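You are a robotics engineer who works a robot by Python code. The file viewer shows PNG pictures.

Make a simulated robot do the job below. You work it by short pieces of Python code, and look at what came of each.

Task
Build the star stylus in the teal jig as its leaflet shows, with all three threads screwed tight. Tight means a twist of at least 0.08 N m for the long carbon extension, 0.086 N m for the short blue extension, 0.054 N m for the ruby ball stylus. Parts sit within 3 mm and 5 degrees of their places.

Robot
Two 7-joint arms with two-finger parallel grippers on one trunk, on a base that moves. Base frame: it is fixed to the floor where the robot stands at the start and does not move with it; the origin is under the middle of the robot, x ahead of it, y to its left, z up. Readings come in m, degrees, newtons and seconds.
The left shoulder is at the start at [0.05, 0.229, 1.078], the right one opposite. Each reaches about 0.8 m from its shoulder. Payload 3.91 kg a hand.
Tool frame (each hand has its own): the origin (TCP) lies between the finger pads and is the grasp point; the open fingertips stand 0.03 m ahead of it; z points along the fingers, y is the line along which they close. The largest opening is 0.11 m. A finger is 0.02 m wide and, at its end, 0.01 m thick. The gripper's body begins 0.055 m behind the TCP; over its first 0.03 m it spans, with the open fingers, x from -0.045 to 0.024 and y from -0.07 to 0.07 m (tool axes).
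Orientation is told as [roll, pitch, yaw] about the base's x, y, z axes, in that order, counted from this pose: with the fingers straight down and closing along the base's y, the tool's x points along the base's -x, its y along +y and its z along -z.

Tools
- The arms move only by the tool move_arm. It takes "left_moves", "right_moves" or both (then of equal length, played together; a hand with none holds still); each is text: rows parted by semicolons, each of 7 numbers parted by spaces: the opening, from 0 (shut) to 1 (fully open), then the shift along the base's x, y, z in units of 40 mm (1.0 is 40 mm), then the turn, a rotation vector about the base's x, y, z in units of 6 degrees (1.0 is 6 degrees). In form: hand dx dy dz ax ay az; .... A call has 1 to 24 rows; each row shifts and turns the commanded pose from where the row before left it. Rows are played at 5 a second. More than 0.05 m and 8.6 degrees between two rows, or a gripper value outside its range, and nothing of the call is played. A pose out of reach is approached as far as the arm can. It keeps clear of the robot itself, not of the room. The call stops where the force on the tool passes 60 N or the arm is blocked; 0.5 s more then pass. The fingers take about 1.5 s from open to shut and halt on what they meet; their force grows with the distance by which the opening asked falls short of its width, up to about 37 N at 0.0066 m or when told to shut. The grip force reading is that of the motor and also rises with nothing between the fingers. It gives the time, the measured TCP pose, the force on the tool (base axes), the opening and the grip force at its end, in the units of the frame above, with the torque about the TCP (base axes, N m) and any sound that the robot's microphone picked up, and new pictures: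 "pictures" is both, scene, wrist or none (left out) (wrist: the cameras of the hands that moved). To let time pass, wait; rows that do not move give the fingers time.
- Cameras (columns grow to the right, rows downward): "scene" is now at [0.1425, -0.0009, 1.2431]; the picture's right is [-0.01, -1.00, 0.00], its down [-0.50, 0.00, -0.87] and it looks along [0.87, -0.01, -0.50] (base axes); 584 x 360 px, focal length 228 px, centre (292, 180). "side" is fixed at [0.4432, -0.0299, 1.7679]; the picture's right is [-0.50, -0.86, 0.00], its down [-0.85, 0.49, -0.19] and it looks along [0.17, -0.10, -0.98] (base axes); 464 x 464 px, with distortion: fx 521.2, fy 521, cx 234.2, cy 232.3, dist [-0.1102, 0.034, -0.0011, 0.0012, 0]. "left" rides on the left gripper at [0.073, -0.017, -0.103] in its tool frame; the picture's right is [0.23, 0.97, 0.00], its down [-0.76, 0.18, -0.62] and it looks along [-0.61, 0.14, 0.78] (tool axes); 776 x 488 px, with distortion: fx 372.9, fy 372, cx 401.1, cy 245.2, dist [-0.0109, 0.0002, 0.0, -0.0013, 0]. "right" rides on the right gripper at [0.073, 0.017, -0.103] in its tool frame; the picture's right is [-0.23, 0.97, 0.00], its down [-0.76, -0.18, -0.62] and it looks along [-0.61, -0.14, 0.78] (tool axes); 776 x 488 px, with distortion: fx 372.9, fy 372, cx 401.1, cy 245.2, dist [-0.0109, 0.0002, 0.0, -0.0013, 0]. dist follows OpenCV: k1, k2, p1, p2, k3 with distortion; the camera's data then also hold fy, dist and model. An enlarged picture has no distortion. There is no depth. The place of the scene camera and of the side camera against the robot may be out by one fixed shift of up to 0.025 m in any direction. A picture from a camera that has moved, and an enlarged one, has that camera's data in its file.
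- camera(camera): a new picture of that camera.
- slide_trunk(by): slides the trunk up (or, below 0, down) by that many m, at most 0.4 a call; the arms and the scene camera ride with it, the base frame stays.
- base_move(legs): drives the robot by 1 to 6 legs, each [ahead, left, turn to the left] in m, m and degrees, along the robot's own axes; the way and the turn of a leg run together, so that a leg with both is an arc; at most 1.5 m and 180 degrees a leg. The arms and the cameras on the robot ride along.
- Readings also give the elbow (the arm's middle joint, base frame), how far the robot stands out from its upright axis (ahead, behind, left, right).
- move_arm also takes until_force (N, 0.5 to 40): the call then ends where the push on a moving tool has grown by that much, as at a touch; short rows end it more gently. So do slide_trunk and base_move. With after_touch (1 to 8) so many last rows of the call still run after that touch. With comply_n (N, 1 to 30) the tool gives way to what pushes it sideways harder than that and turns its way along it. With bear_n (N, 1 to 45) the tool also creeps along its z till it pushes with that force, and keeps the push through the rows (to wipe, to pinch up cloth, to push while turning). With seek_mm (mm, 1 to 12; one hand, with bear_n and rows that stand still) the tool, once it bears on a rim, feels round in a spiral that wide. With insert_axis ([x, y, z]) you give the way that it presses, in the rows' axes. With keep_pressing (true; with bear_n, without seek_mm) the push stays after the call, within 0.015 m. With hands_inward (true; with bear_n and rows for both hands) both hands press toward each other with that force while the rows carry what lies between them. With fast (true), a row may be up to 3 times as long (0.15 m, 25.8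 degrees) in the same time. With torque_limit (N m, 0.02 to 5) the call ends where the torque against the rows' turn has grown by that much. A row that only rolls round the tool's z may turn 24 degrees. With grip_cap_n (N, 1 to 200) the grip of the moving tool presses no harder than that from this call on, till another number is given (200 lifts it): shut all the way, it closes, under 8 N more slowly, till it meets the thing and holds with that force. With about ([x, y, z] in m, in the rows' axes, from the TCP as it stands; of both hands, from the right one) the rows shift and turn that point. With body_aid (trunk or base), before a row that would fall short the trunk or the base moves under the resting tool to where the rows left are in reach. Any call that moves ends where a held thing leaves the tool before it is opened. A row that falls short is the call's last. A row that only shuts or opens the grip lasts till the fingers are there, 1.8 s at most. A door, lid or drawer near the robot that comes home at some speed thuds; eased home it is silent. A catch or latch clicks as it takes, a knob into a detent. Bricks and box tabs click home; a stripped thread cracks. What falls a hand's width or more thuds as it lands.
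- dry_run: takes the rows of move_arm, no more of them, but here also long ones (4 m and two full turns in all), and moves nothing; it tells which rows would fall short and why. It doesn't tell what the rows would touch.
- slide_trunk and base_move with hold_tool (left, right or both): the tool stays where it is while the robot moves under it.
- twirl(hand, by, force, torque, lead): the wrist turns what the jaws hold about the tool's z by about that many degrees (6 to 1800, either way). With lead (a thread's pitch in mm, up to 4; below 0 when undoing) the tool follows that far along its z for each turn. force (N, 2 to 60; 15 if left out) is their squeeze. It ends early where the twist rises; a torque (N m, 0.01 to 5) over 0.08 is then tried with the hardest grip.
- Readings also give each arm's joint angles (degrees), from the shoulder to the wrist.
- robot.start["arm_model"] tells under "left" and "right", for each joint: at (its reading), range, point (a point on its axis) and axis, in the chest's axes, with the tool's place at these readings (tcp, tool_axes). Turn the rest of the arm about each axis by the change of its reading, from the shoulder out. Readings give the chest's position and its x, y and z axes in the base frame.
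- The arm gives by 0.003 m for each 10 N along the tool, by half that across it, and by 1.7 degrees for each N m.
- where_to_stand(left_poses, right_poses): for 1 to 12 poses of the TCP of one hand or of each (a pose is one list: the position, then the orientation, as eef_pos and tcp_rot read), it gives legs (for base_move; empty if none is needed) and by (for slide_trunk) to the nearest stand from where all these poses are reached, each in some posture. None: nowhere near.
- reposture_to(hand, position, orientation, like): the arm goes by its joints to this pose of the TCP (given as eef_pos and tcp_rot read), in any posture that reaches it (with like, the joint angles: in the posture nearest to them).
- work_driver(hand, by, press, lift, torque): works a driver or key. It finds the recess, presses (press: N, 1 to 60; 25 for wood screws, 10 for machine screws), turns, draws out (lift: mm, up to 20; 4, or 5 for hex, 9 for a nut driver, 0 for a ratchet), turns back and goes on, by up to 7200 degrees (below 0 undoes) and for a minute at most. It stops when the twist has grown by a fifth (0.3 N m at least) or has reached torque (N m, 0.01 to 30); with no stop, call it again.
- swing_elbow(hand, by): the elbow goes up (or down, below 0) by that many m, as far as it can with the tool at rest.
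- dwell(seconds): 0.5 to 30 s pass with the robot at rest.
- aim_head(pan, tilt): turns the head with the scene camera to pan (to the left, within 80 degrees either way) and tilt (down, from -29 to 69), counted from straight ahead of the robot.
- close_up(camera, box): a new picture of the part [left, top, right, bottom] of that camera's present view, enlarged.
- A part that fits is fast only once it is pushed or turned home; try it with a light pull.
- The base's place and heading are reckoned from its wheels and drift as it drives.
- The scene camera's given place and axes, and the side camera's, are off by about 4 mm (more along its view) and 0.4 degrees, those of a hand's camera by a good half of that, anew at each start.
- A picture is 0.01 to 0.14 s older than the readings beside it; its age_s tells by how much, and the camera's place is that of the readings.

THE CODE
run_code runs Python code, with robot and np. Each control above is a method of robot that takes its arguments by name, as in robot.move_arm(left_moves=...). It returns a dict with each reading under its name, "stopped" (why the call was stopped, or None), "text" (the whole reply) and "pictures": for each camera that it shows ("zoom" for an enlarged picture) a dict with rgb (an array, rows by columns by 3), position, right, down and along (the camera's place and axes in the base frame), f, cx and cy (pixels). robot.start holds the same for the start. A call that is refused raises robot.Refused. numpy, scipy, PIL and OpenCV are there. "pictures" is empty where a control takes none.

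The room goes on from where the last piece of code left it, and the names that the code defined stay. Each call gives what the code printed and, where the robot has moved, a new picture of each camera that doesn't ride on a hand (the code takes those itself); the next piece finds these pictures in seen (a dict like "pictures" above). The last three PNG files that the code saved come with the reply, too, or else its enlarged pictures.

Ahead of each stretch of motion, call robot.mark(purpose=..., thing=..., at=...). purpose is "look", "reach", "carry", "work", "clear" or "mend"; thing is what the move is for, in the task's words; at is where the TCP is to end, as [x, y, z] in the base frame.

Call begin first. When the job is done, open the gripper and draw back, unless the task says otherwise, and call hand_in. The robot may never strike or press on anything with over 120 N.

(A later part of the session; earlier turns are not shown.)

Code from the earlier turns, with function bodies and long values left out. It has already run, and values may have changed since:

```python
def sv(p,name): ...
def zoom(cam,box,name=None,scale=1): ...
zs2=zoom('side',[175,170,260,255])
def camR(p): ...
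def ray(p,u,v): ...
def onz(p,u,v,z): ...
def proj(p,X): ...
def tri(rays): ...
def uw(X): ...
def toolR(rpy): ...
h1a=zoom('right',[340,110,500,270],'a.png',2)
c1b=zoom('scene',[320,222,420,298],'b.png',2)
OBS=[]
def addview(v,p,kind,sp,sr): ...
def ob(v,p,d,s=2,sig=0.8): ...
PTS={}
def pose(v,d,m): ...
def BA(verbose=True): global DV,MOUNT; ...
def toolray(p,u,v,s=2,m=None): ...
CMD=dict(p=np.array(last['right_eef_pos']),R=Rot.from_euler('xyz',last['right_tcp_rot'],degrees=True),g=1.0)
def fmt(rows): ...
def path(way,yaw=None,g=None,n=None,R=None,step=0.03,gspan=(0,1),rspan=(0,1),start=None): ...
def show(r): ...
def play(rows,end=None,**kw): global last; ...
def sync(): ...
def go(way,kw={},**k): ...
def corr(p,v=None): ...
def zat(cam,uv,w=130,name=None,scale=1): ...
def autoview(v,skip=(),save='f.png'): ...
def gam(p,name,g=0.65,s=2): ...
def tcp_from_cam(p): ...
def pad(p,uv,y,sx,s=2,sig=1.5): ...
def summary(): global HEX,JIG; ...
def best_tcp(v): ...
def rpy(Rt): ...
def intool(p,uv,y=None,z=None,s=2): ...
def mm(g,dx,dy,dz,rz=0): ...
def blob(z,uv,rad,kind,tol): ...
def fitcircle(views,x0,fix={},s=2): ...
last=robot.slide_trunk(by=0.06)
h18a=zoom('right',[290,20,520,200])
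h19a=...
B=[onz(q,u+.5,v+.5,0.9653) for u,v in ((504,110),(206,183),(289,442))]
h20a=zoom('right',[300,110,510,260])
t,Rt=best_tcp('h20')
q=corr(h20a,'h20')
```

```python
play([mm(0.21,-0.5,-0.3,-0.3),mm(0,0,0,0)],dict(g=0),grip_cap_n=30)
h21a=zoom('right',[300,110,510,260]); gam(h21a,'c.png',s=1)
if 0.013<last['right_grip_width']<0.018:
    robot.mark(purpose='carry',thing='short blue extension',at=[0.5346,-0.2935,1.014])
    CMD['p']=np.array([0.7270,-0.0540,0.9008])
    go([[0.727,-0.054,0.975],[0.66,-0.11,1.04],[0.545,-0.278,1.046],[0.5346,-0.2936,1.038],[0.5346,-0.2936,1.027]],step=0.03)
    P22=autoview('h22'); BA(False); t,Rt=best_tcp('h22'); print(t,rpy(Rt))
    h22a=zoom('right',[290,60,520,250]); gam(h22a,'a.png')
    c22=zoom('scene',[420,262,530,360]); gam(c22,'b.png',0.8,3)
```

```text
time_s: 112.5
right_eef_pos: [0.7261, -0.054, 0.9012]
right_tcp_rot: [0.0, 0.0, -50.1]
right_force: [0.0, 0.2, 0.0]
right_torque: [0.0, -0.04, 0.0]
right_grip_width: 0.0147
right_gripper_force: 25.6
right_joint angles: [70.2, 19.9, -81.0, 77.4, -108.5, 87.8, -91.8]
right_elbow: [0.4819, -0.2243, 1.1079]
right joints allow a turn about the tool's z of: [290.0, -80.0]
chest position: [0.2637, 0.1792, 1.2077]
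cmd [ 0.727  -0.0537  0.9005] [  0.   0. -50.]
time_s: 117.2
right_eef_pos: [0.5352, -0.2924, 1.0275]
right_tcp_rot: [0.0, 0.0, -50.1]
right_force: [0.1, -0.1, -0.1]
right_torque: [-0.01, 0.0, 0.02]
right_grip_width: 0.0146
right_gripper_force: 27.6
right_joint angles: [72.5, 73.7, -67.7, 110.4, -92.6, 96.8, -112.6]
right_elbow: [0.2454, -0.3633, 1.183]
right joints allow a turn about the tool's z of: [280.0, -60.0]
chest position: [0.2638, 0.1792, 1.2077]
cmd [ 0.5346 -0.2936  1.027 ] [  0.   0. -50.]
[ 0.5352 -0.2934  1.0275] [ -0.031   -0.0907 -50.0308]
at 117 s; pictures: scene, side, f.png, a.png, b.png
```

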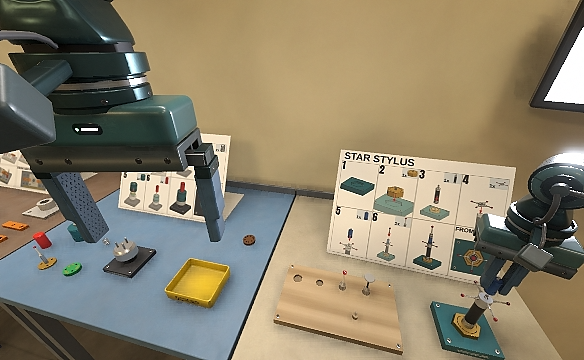

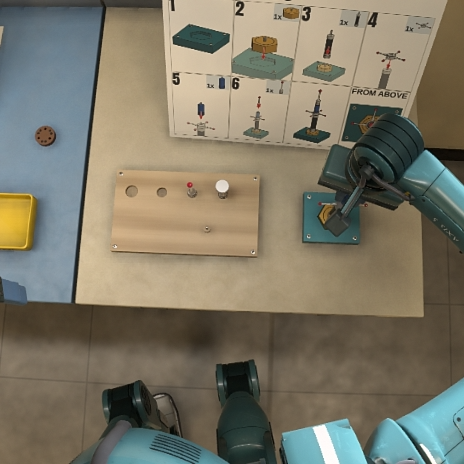

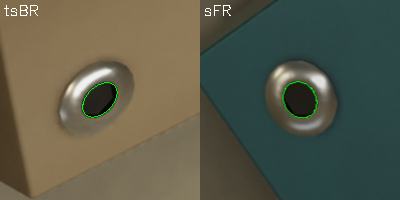

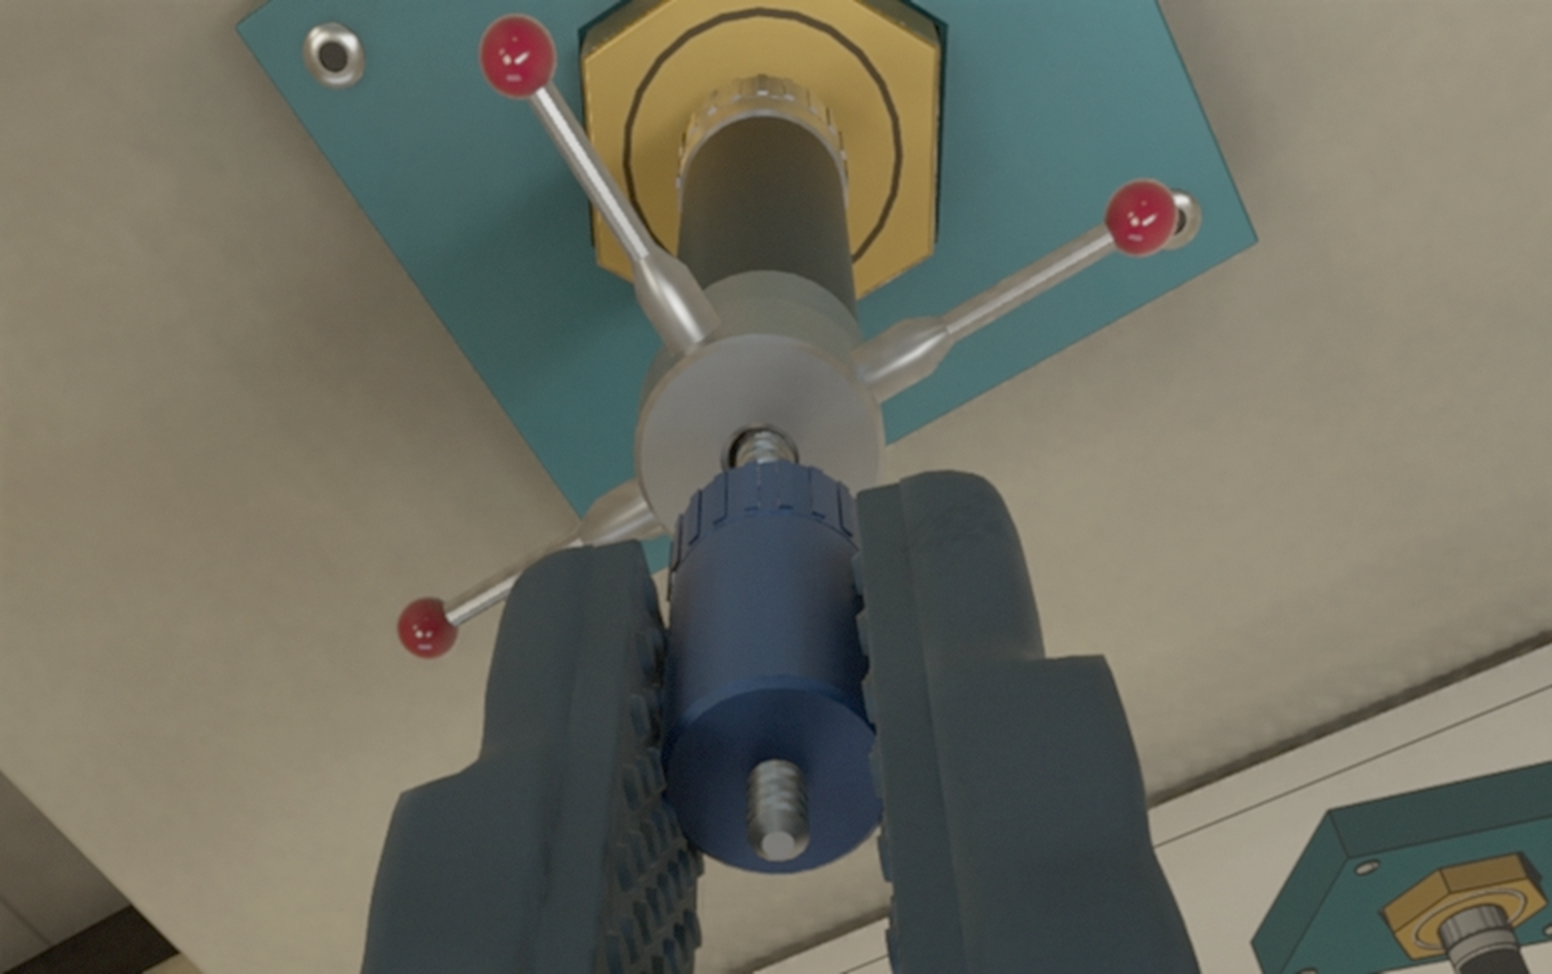

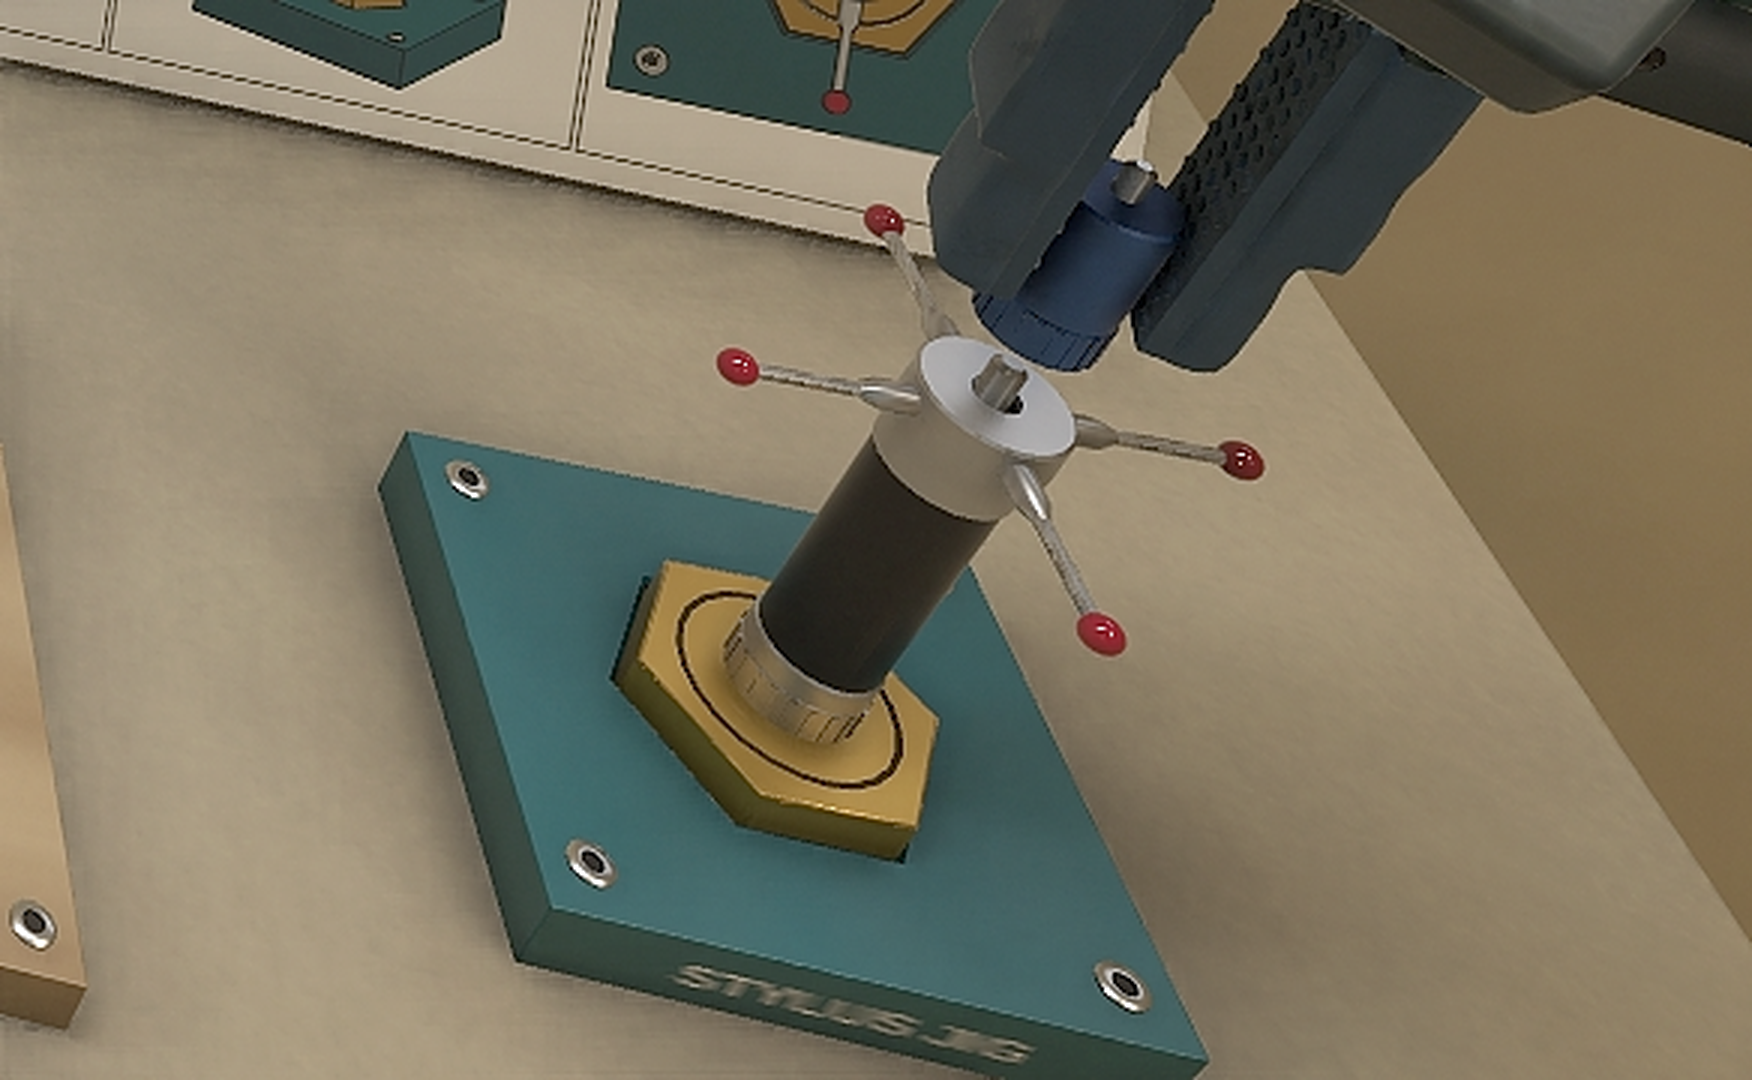

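```python
addview('sc22',c22,'fix',0.015,0.4)
ob('sc22',c22,{'sBL':(467,477),'sFL':(592,861),'sFR':(1124,985),'BL':(407,431),'FL':(552,907),'FR':(1209,1060),'tFL':(515,960),'tsFR':(33,921),'hL':(610,678),'m_L':(738,367),'m_F':(1102,635),'m_R':(1242,460),'m_bs':(1143,169),'m_cs':(1011,362)},s=3)
ob('h22',h22a,{'FR':(235,27),'BL':(1259,240),'hFR':(579,28),'hL':(948,23),'m_L':(1142,217),'m_F':(518,56),'m_R':(428,628),'m_bs':(778,845)},sig=1)
ob('h18',h18a,{'m_L':(504,110),'m_F':(206,183),'m_R':(289,442),'m_cs':(389,321)},s=1,sig=1)
BA(); t,Rt=best_tcp('h22'); print(t,rpy(Rt))
for n in ('m_L','m_F','m_R','m_bs','m_cs'): print(n,PTS[n],Rt.T@(PTS[n]-t)*1000)
qh=corr(h22a,'h22'); qc=corr(c22,'sc22')
rim_h=[(680,515),(700,488),(727,470),(745,462),(770,460),(800,463),(830,476),(848,492)]
rim_c=[(973,305),(982,326),(1005,349),(1035,365),(1065,372),(1090,368)]
print(fitcircle([(qh,rim_h),(qc,[(a*2/3,b*2/3) for a,b in rim_c])],[0.5347,-0.2937,0.987,0.0085]))
print(fitcircle([(qh,rim_h)],[0.5347,-0.2937,0.987,0.0085],{2:t[2]-0.0405,3:0.0085}),intool(h22a,(778,845),z=0.0016)*1000)
```

```text
rms 0.6146992508326939 bad [('h1', 'carbstud', np.float64(2.5))]
mount tool mm [-4.0059 -2.9333  4.4599] deg [ 0.1453  0.1198 -0.1341] sd [0.1401 0.622  0.7863] pad [0.0096 0.0295] pt sd [0.257  0.5527 1.4666]
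side [  0.2288 -12.4239   1.4119] [ 0.068  -0.0719  0.2418]
sc0 [ 4.5898 -8.1116 -5.4577] [ 0.1504  0.0218 -0.2745]
sc1 [ 9.2864 -8.7055 -3.6886] [ 0.2576  0.132  -0.1954]
h0 [-4.5923 -0.417  -0.5676] [-0.0175  0.0319 -0.1484]
h1 [-0.7596  0.4309  0.3737] [ 0.0167 -0.0045 -0.0944]
h17 [0.1594 0.0438 0.3688] [-0.0062 -0.0101  0.0089]
h18 [ 0.4935 -0.0253 -0.0047] [-0.0289 -0.0542  0.01  ]
h19 [-0.1201 -1.0416  0.4055] [-0.071  -0.0028 -0.0162]
h20 [-0.6315  0.608  -0.5877] [ 0.0323  0.0351 -0.    ]
h22 [ 0.4562 -0.7908 -0.2249] [-0.0376 -0.0341 -0.0065]
sc22 [ 9.668  -7.5166 -4.9142] [ 0.1014  0.1386 -0.2319]
[ 0.5352 -0.2935  1.0275] [ -0.0162  -0.0771 -50.0281]
m_L [ 0.5534 -0.2619  0.9642] [12.6329 34.3292 63.3008]
m_F [ 0.5023 -0.2739  0.9642] [ 36.2071 -12.5484  63.2671]
m_R [ 0.5144 -0.3248  0.9644] [-10.5177 -36.0254  63.067 ]
m_bs [ 0.5355 -0.2946  1.0247] [-1.0205 -0.3891  2.7987]
m_cs [ 0.5346 -0.2935  0.9769] [ 0.4358 -0.3983 50.5925]
(array([ 0.535 , -0.2935,  0.9855,  0.008 ]), np.float64(0.116))
(array([ 0.535 , -0.2935,  0.987 ,  0.0085]), np.float64(0.1)) [-0.208  -0.2034  1.6   ]
at 117 s; pictures: none, as the robot has not moved
```

```python
rows=[mm(0,-0.1,0,-3),mm(0,0,0,-4),mm(0,0,0,-2)]+[mm(0,0,0,-1)]*9
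play(rows,until_force=3)
P23=autoview('h23'); BA(False); t,Rt=best_tcp('h23'); print(t,rpy(Rt))
h23a=zoom('right',[290,60,520,250]); gam(h23a,'a.png')
c23=zoom('scene',[440,268,540,330]); gam(c23,'b.png',0.8)
```

```text
time_s: 119.7
right_eef_pos: [0.5346, -0.2932, 1.0144]
right_tcp_rot: [0.1, 0.0, -50.1]
right_force: [-0.2, 1.3, 1.1]
right_torque: [0.05, -0.08, -0.05]
right_grip_width: 0.0146
right_gripper_force: 27.7
right_joint angles: [70.9, 74.0, -68.3, 110.5, -93.6, 94.8, -112.7]
right_elbow: [0.2436, -0.3659, 1.182]
right joints allow a turn about the tool's z of: [280.0, -60.0]
chest position: [0.2637, 0.1793, 1.2077]
stopped in row 10 (right hand): the force on the tool changed by as much as was asked; the commanded pose now lies on the row's line, as far along as the tool got
[ 0.5344 -0.2943  1.0142] [  0.1176   0.0609 -50.0414]
at 120 s; pictures: scene, side, f.png, a.png, b.png
```

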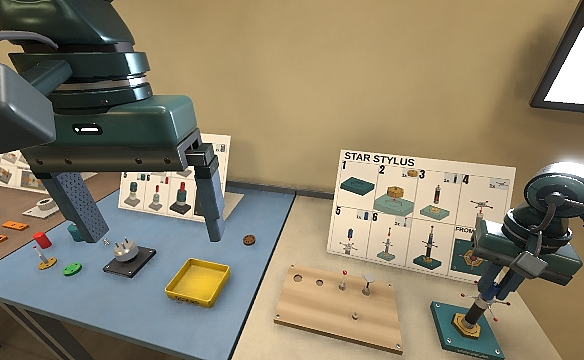

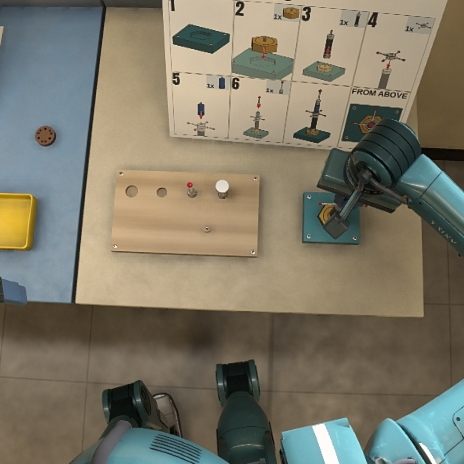

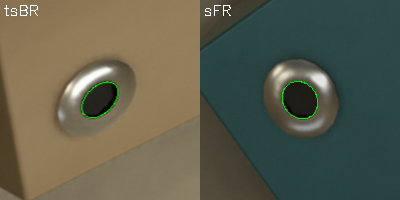

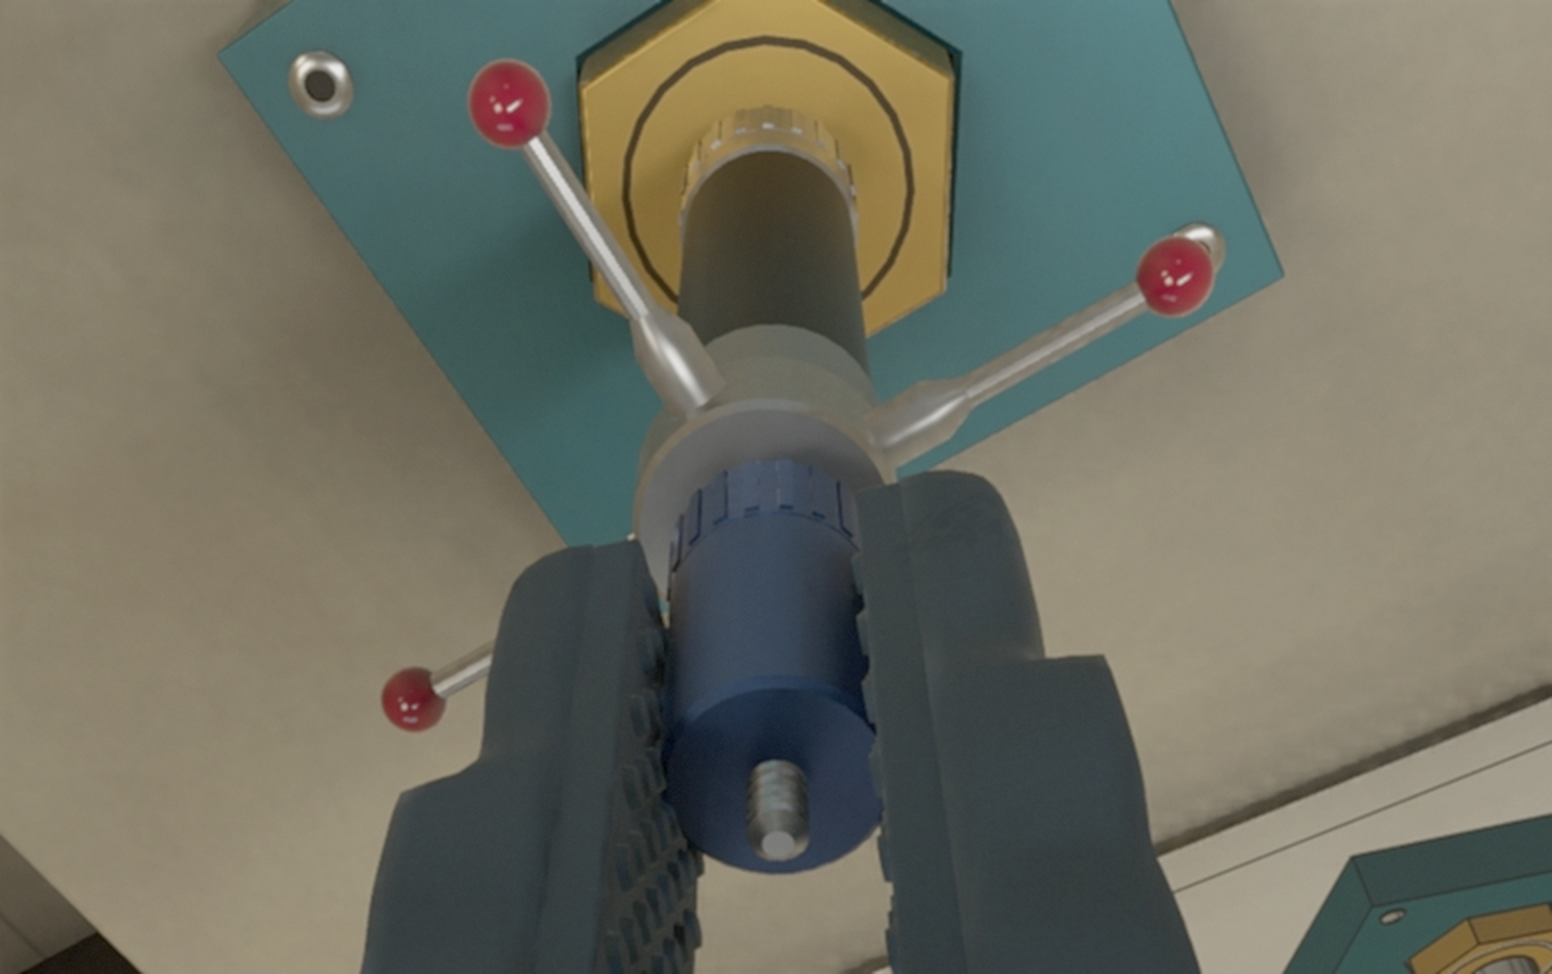

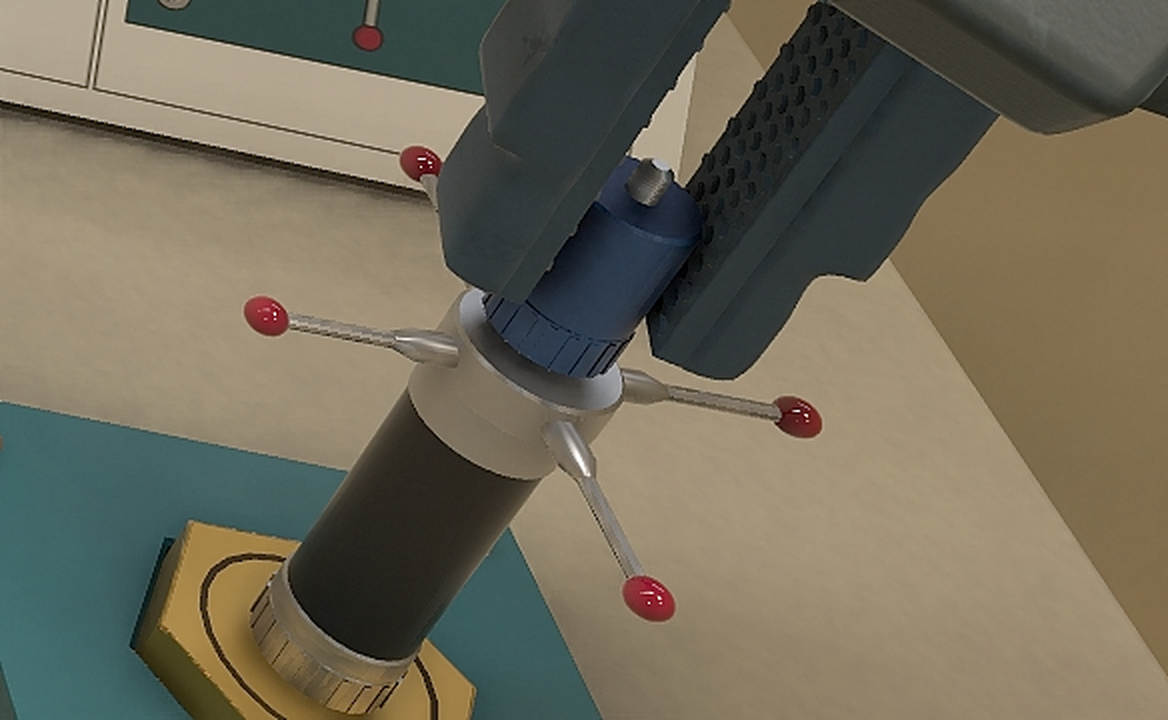

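```python
robot.mark(purpose='work',thing='short blue extension',at=[0.5346,-0.2936,1.011])
play([mm(0,0.1,0.4,0)],dict(g=0))
last=robot.twirl(hand='right',by=1080,force=15,torque=0.13,lead=0.8); show(last)
P24=autoview('h24'); BA(False); t,Rt=best_tcp('h24'); print(t,rpy(Rt))
h24a=zoom('right',[290,60,520,250]); gam(h24a,'a.png')
c24=zoom('scene',[440,268,540,330]); gam(c24,'b.png',0.8)
```

```text
time_s: 119.9
right_eef_pos: [0.5346, -0.2932, 1.0144]
right_tcp_rot: [0.1, 0.0, -50.1]
right_force: [0.0, 0.9, 0.7]
right_torque: [0.09, -0.03, -0.01]
right_grip_width: 0.0146
right_gripper_force: 27.7
right_joint angles: [70.9, 74.0, -68.3, 110.5, -93.6, 94.8, -112.7]
right_elbow: [0.2436, -0.3659, 1.182]
right joints allow a turn about the tool's z of: [280.0, -60.0]
chest position: [0.2637, 0.1792, 1.2077]
cmd [ 0.5346 -0.2932  1.0144] [  0.1   0.  -50.1]
time_s: 157.9
right_eef_pos: [0.5346, -0.2931, 1.0115]
right_tcp_rot: [-0.4, 0.4, 129.7]
right_force: [-0.3, -0.2, -0.7]
right_mean force: [0.57, 0.12, -0.03]
right_torque: [0.04, 0.02, 0.02]
right_grip_width: 0.0252
right_gripper_force: 0.1
right_joint angles: [48.2, 69.5, -41.0, 111.1, -99.7, 102.5, 66.8]
right_elbow: [0.2465, -0.3566, 1.1381]
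chest position: [0.2637, 0.1792, 1.2077]
fingers rolled: 1080.0
strokes: 7
[ 0.5334 -0.2927  1.012 ] [ -0.5724   0.2761 129.5187]
at 158 s; pictures: scene, side, f.png, a.png, b.png
```

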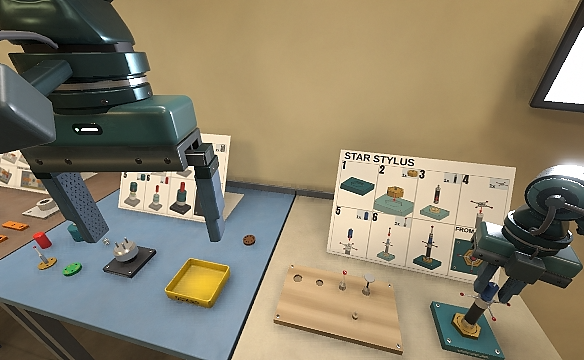

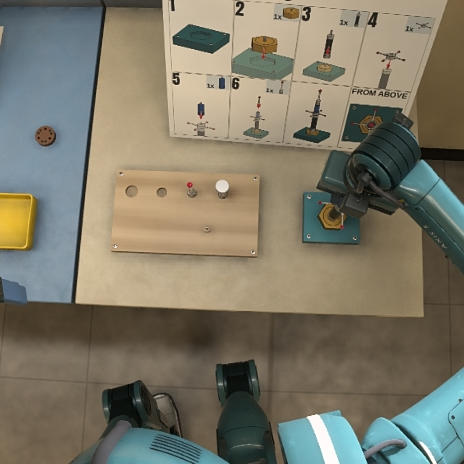

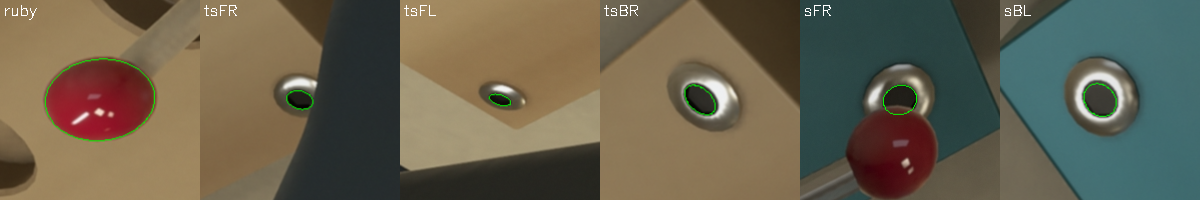

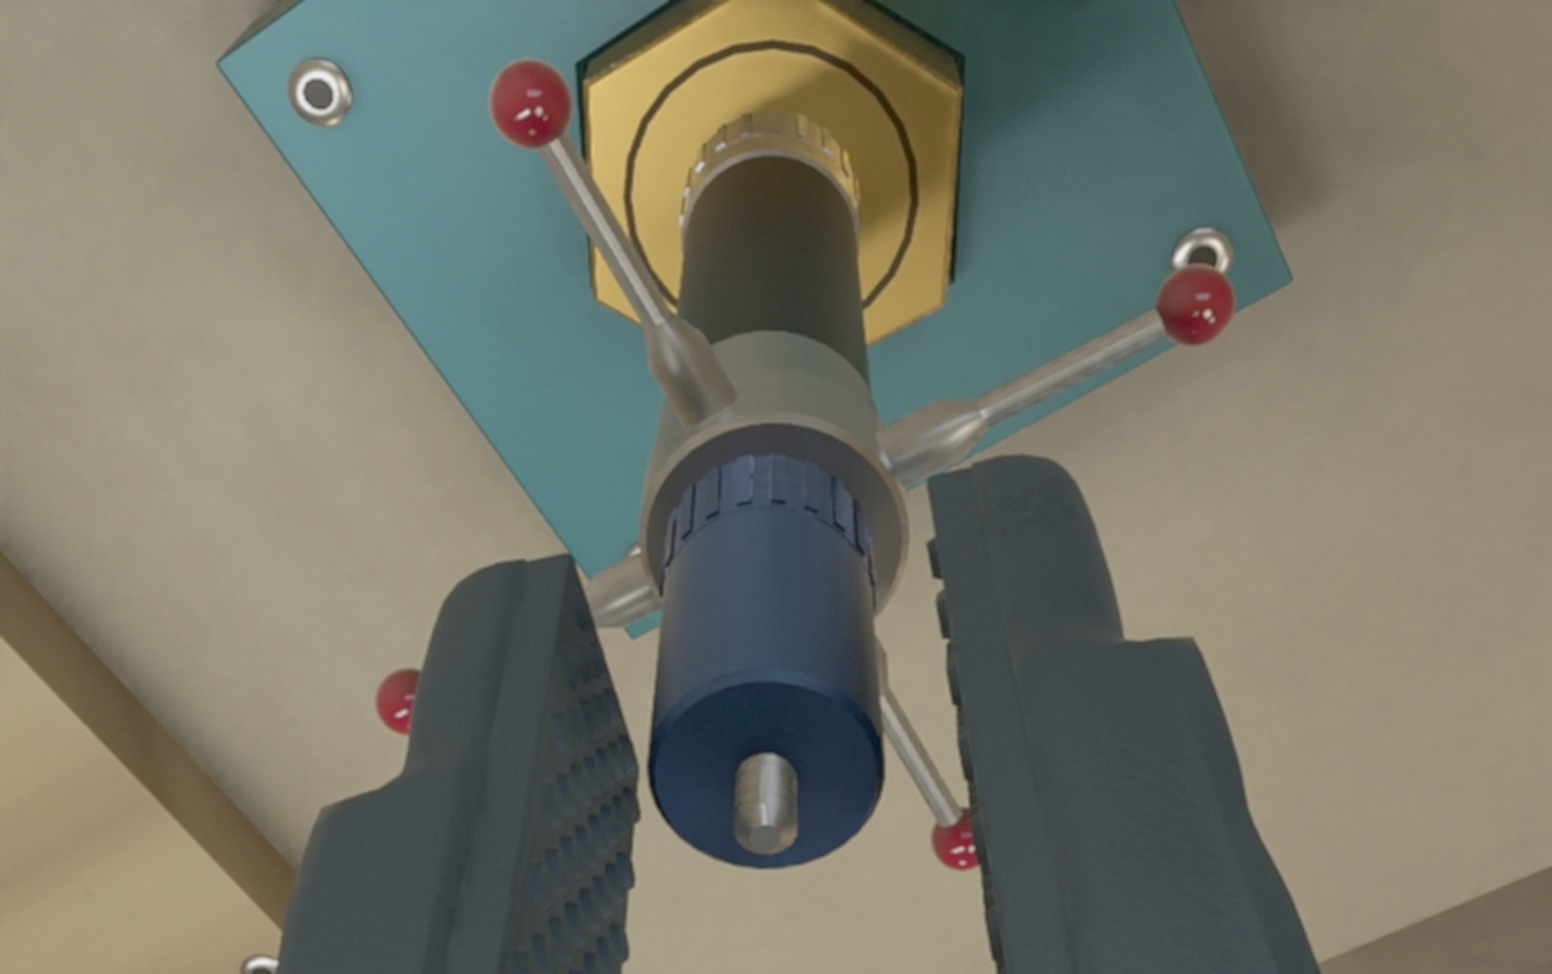

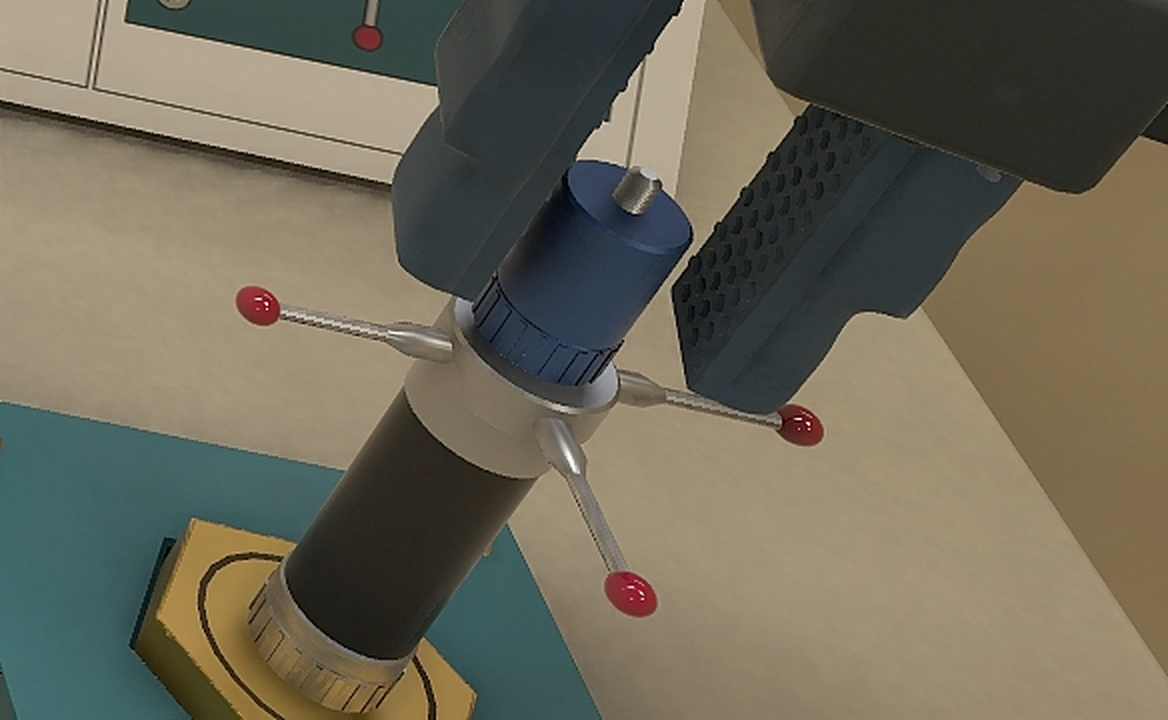

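```python
def starang(q,pts,s=2,z=0.9648):
    B=[onz(q,(u+.5)/s,(v+.5)/s,z) for u,v in pts]
    for i in range(len(B)):
        for j in range(i):
            d=B[i]-B[j]; a=np.degrees(np.arctan2(d[1],d[0]))+32.17; print(i,j,round((a+22.5)%45-22.5,2),round(np.linalg.norm(d)*1000,1),(B[i]+B[j])/2)
starang(corr(h24a,'h24'),[(530,102),(1196,305),(961,839),(407,701)])
q=corr(h24a,'h24'); H=[onz(q,(u+.5)/2,(v+.5)/2,0.88) for u,v in ((584,85),(964,90),(944,305),(594,298))]
for d in (H[0]-H[2],H[1]-H[3]): print((np.degrees(np.arctan2(d[1],d[0]))+32.17+15)%30-15)
```

```text
1 0 -2.4 52.3 [ 0.539  -0.319   0.9648]
2 0 -2.42 73.8 [ 0.5343 -0.2933  0.9648]
2 1 -2.55 52.2 [ 0.5086 -0.298   0.9648]
3 0 -2.43 52.2 [ 0.56   -0.2886  0.9648]
3 1 -2.47 73.9 [ 0.5343 -0.2933  0.9648]
3 2 -2.41 52.2 [ 0.5296 -0.2676  0.9648]
-1.6793641808675872
-2.3815368139552646
at 158 s; pictures: none, as the robot has not moved
```

```python
last=robot.twirl(hand='right',by=720,force=15,torque=0.12,lead=0.8); show(last)
P25=autoview('h25'); BA(False); t,Rt=best_tcp('h25'); print(t,rpy(Rt))
h25a=zoom('right',[290,60,520,250]); gam(h25a,'a.png')
c25=zoom('scene',[440,268,540,330]); gam(c25,'b.png',0.8)
```

```text
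time_s: 180.2
right_eef_pos: [0.5336, -0.2931, 1.012]
right_tcp_rot: [-0.2, 0.7, 167.6]
right_force: [0.2, 0.0, 0.3]
right_mean force: [0.14, -0.47, 0.11]
right_torque: [0.01, 0.03, 0.02]
right_grip_width: 0.0252
right_gripper_force: 0.1
right_joint angles: [47.3, 69.4, -40.1, 111.3, -100.1, 102.5, 28.8]
right_elbow: [0.2462, -0.3534, 1.1376]
chest position: [0.2637, 0.1792, 1.2077]
fingers rolled: 382.0
strokes: 4
stopped: the twist at the wrist rose to the torque asked for
[ 0.5339 -0.2932  1.0116] [ -0.2165   0.6684 167.4658]
at 180 s; pictures: scene, side, f.png, a.png, b.png
```

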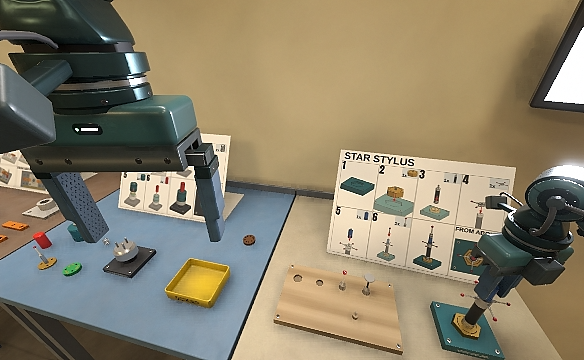

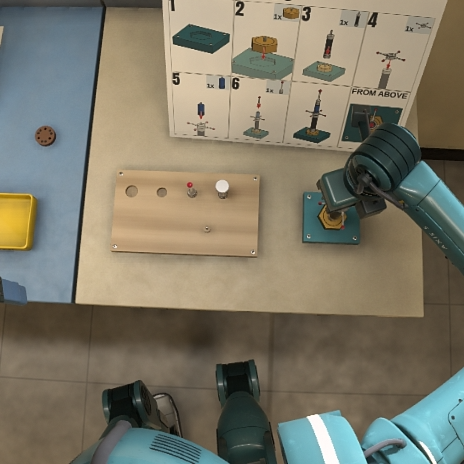

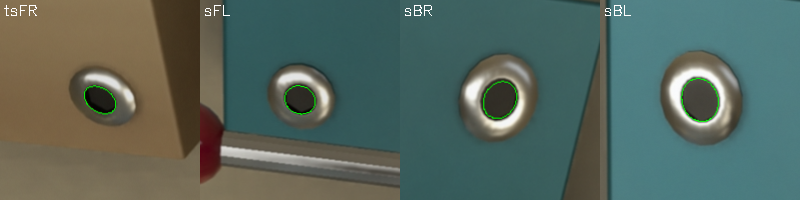

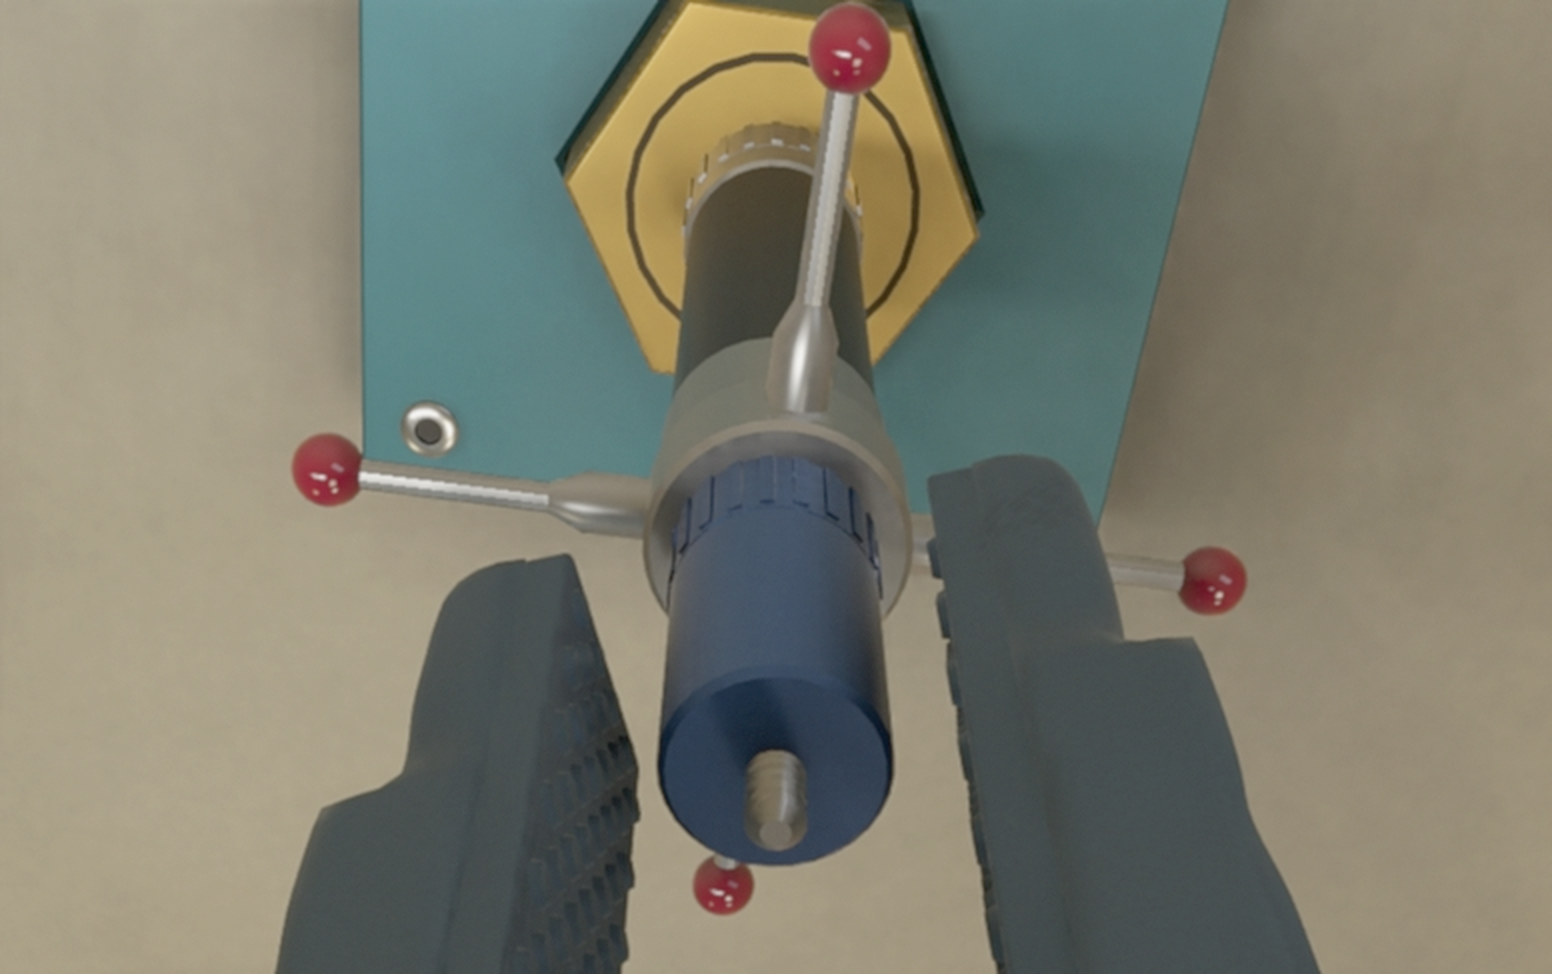

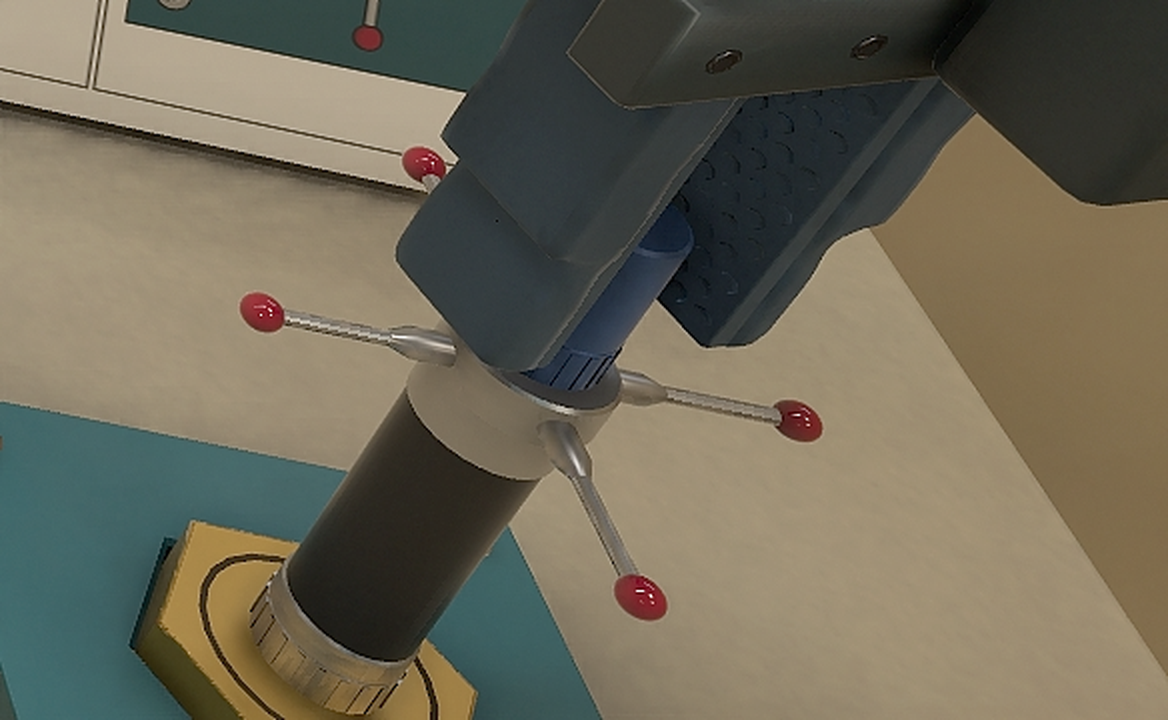

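```python
q=corr(h25a,'h25')
starang(q,[(850,48),(1213,580),(723,885),(327,470)])
print('blue rim',fitcircle([(q,[(678,515),(692,490),(712,472),(745,458),(778,455),(820,465),(850,487),(871,520)])],[0.5345,-0.2934,0.97,0.0085],{0:0.5346,1:-0.2934}))
print('stud',[onz(q,775.5/2,834.5/2,z) for z in (1.008,1.009,1.010)])
qc=corr(c1b,'sc1'); qh=corr(h1a,'h1'); qs=corr(zs2,'side')
print('ruby shoulder',fitcircle([(qc,[(359,218),(366,234),(390,244),(412,238),(420,222),(412,205),(370,200)]),(qh,[(1012,722),(1024,700),(1048,693),(1074,702),(1085,724),(1074,746),(1024,745)]),(qs,[(143,233),(155,262),(185,273),(215,262),(226,233),(214,205)])],[0.6974,-0.1,0.877,0.0065]))
print('hole',fitcircle([(qc,[(344,255),(352,273),(370,285),(392,287),(412,280),(421,263)]),(qh,[(996,692),(1008,662),(1040,650),(1072,660),(1085,688)]),(qs,[(138,258),(153,291),(190,305),(226,290),(241,255),(230,222)])],[0.6974,-0.1,0.866,0.008]))
print(PTS['ruby'],PTS['disc'])
```

```text
1 0 -0.68 52.3 [ 0.5399 -0.3192  0.9648]
2 0 -0.82 74.0 [ 0.5344 -0.2935  0.9648]
2 1 -0.83 52.5 [ 0.5089 -0.299   0.9648]
3 0 -0.82 52.4 [ 0.56   -0.288   0.9648]
3 1 -0.73 74.1 [ 0.5344 -0.2935  0.9648]
3 2 -0.77 52.3 [ 0.529  -0.2679  0.9648]
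blue rim (array([ 0.5346, -0.2934,  0.9697,  0.0083]), np.float64(0.152))
stud [array([ 0.5333, -0.2926,  1.008 ]), array([ 0.534 , -0.2929,  1.009 ]), array([ 0.5346, -0.2932,  1.01  ])]
ruby shoulder (array([ 0.6978, -0.1005,  0.8782,  0.0069]), np.float64(0.345))
hole (array([ 0.6978, -0.1004,  0.8663,  0.0085]), np.float64(0.177))
[ 0.6976 -0.1003  0.9203] [ 0.6685 -0.1472  0.9192]
at 180 s; pictures: none, as the robot has not moved
```

```python
robot.mark(purpose='clear',thing='short blue extension',at=[0.5345,-0.2934,1.061])
last=robot.slide_trunk(by=0.05); show(last)
sync(); CMD['g']=0.23
P26=autoview('h26',save=None); BA(False); t,Rt=best_tcp('h26'); print(t,rpy(Rt))
h26a=zoom('right',[290,20,520,200]); gam(h26a,'b.png',s=2)
CMD['p']=t
if not last['stopped'] and t[2]>1.05:
    robot.mark(purpose='reach',thing='ruby ball stylus',at=[0.6977,-0.1004,0.898])
    go([[0.575,-0.245,1.06],[0.688,-0.108,1.0],[0.6977,-0.1004,0.975],[0.6977,-0.1004,0.913]],yaw=-105,g=0.28,rspan=(0,0.8),step=0.035)
    P27=autoview('h27'); BA(False); t,Rt=best_tcp('h27'); print(t,rpy(Rt)); print(PTS['ruby'],(PTS['ruby']-t)*1000)
    h27a=zoom('right',[290,110,520,290]); gam(h27a,'a.png')
```

```text
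time_s: 181.4
right_eef_pos: [0.5343, -0.2934, 1.0613]
right_tcp_rot: [-0.2, 0.7, 167.6]
right_force: [0.8, 1.1, 0.4]
right_torque: [0.02, 0.02, 0.02]
right_grip_width: 0.0252
right_gripper_force: 0.0
right_joint angles: [46.8, 69.4, -39.8, 111.4, -100.2, 102.4, 28.8]
right_elbow: [0.2476, -0.3561, 1.1881]
chest position: [0.2622, 0.1784, 1.2572]
[ 0.5337 -0.2933  1.0611] [ -0.2127   0.7333 167.443 ]
time_s: 186.1
right_eef_pos: [0.6975, -0.101, 0.9138]
right_tcp_rot: [0.1, -0.2, -105.2]
right_force: [0.0, -0.3, 0.1]
right_torque: [0.01, 0.0, 0.01]
right_grip_width: 0.031
right_gripper_force: 0.0
right_joint angles: [59.1, 26.8, -71.7, 82.2, -117.5, 89.3, -41.8]
right_elbow: [0.4387, -0.2467, 1.1166]
right joints allow a turn about the tool's z of: [240.0, -130.0]
chest position: [0.262, 0.1785, 1.2569]
cmd [ 0.6977 -0.1004  0.913 ] [   0.    0. -105.]
[ 0.6977 -0.1004  0.9131] [   0.1034   -0.1929 -105.2814]
[ 0.6977 -0.1002  0.9203] [-0.0808  0.2762  7.142 ]
at 186 s; pictures: scene, side, b.png, f.png, a.png
```

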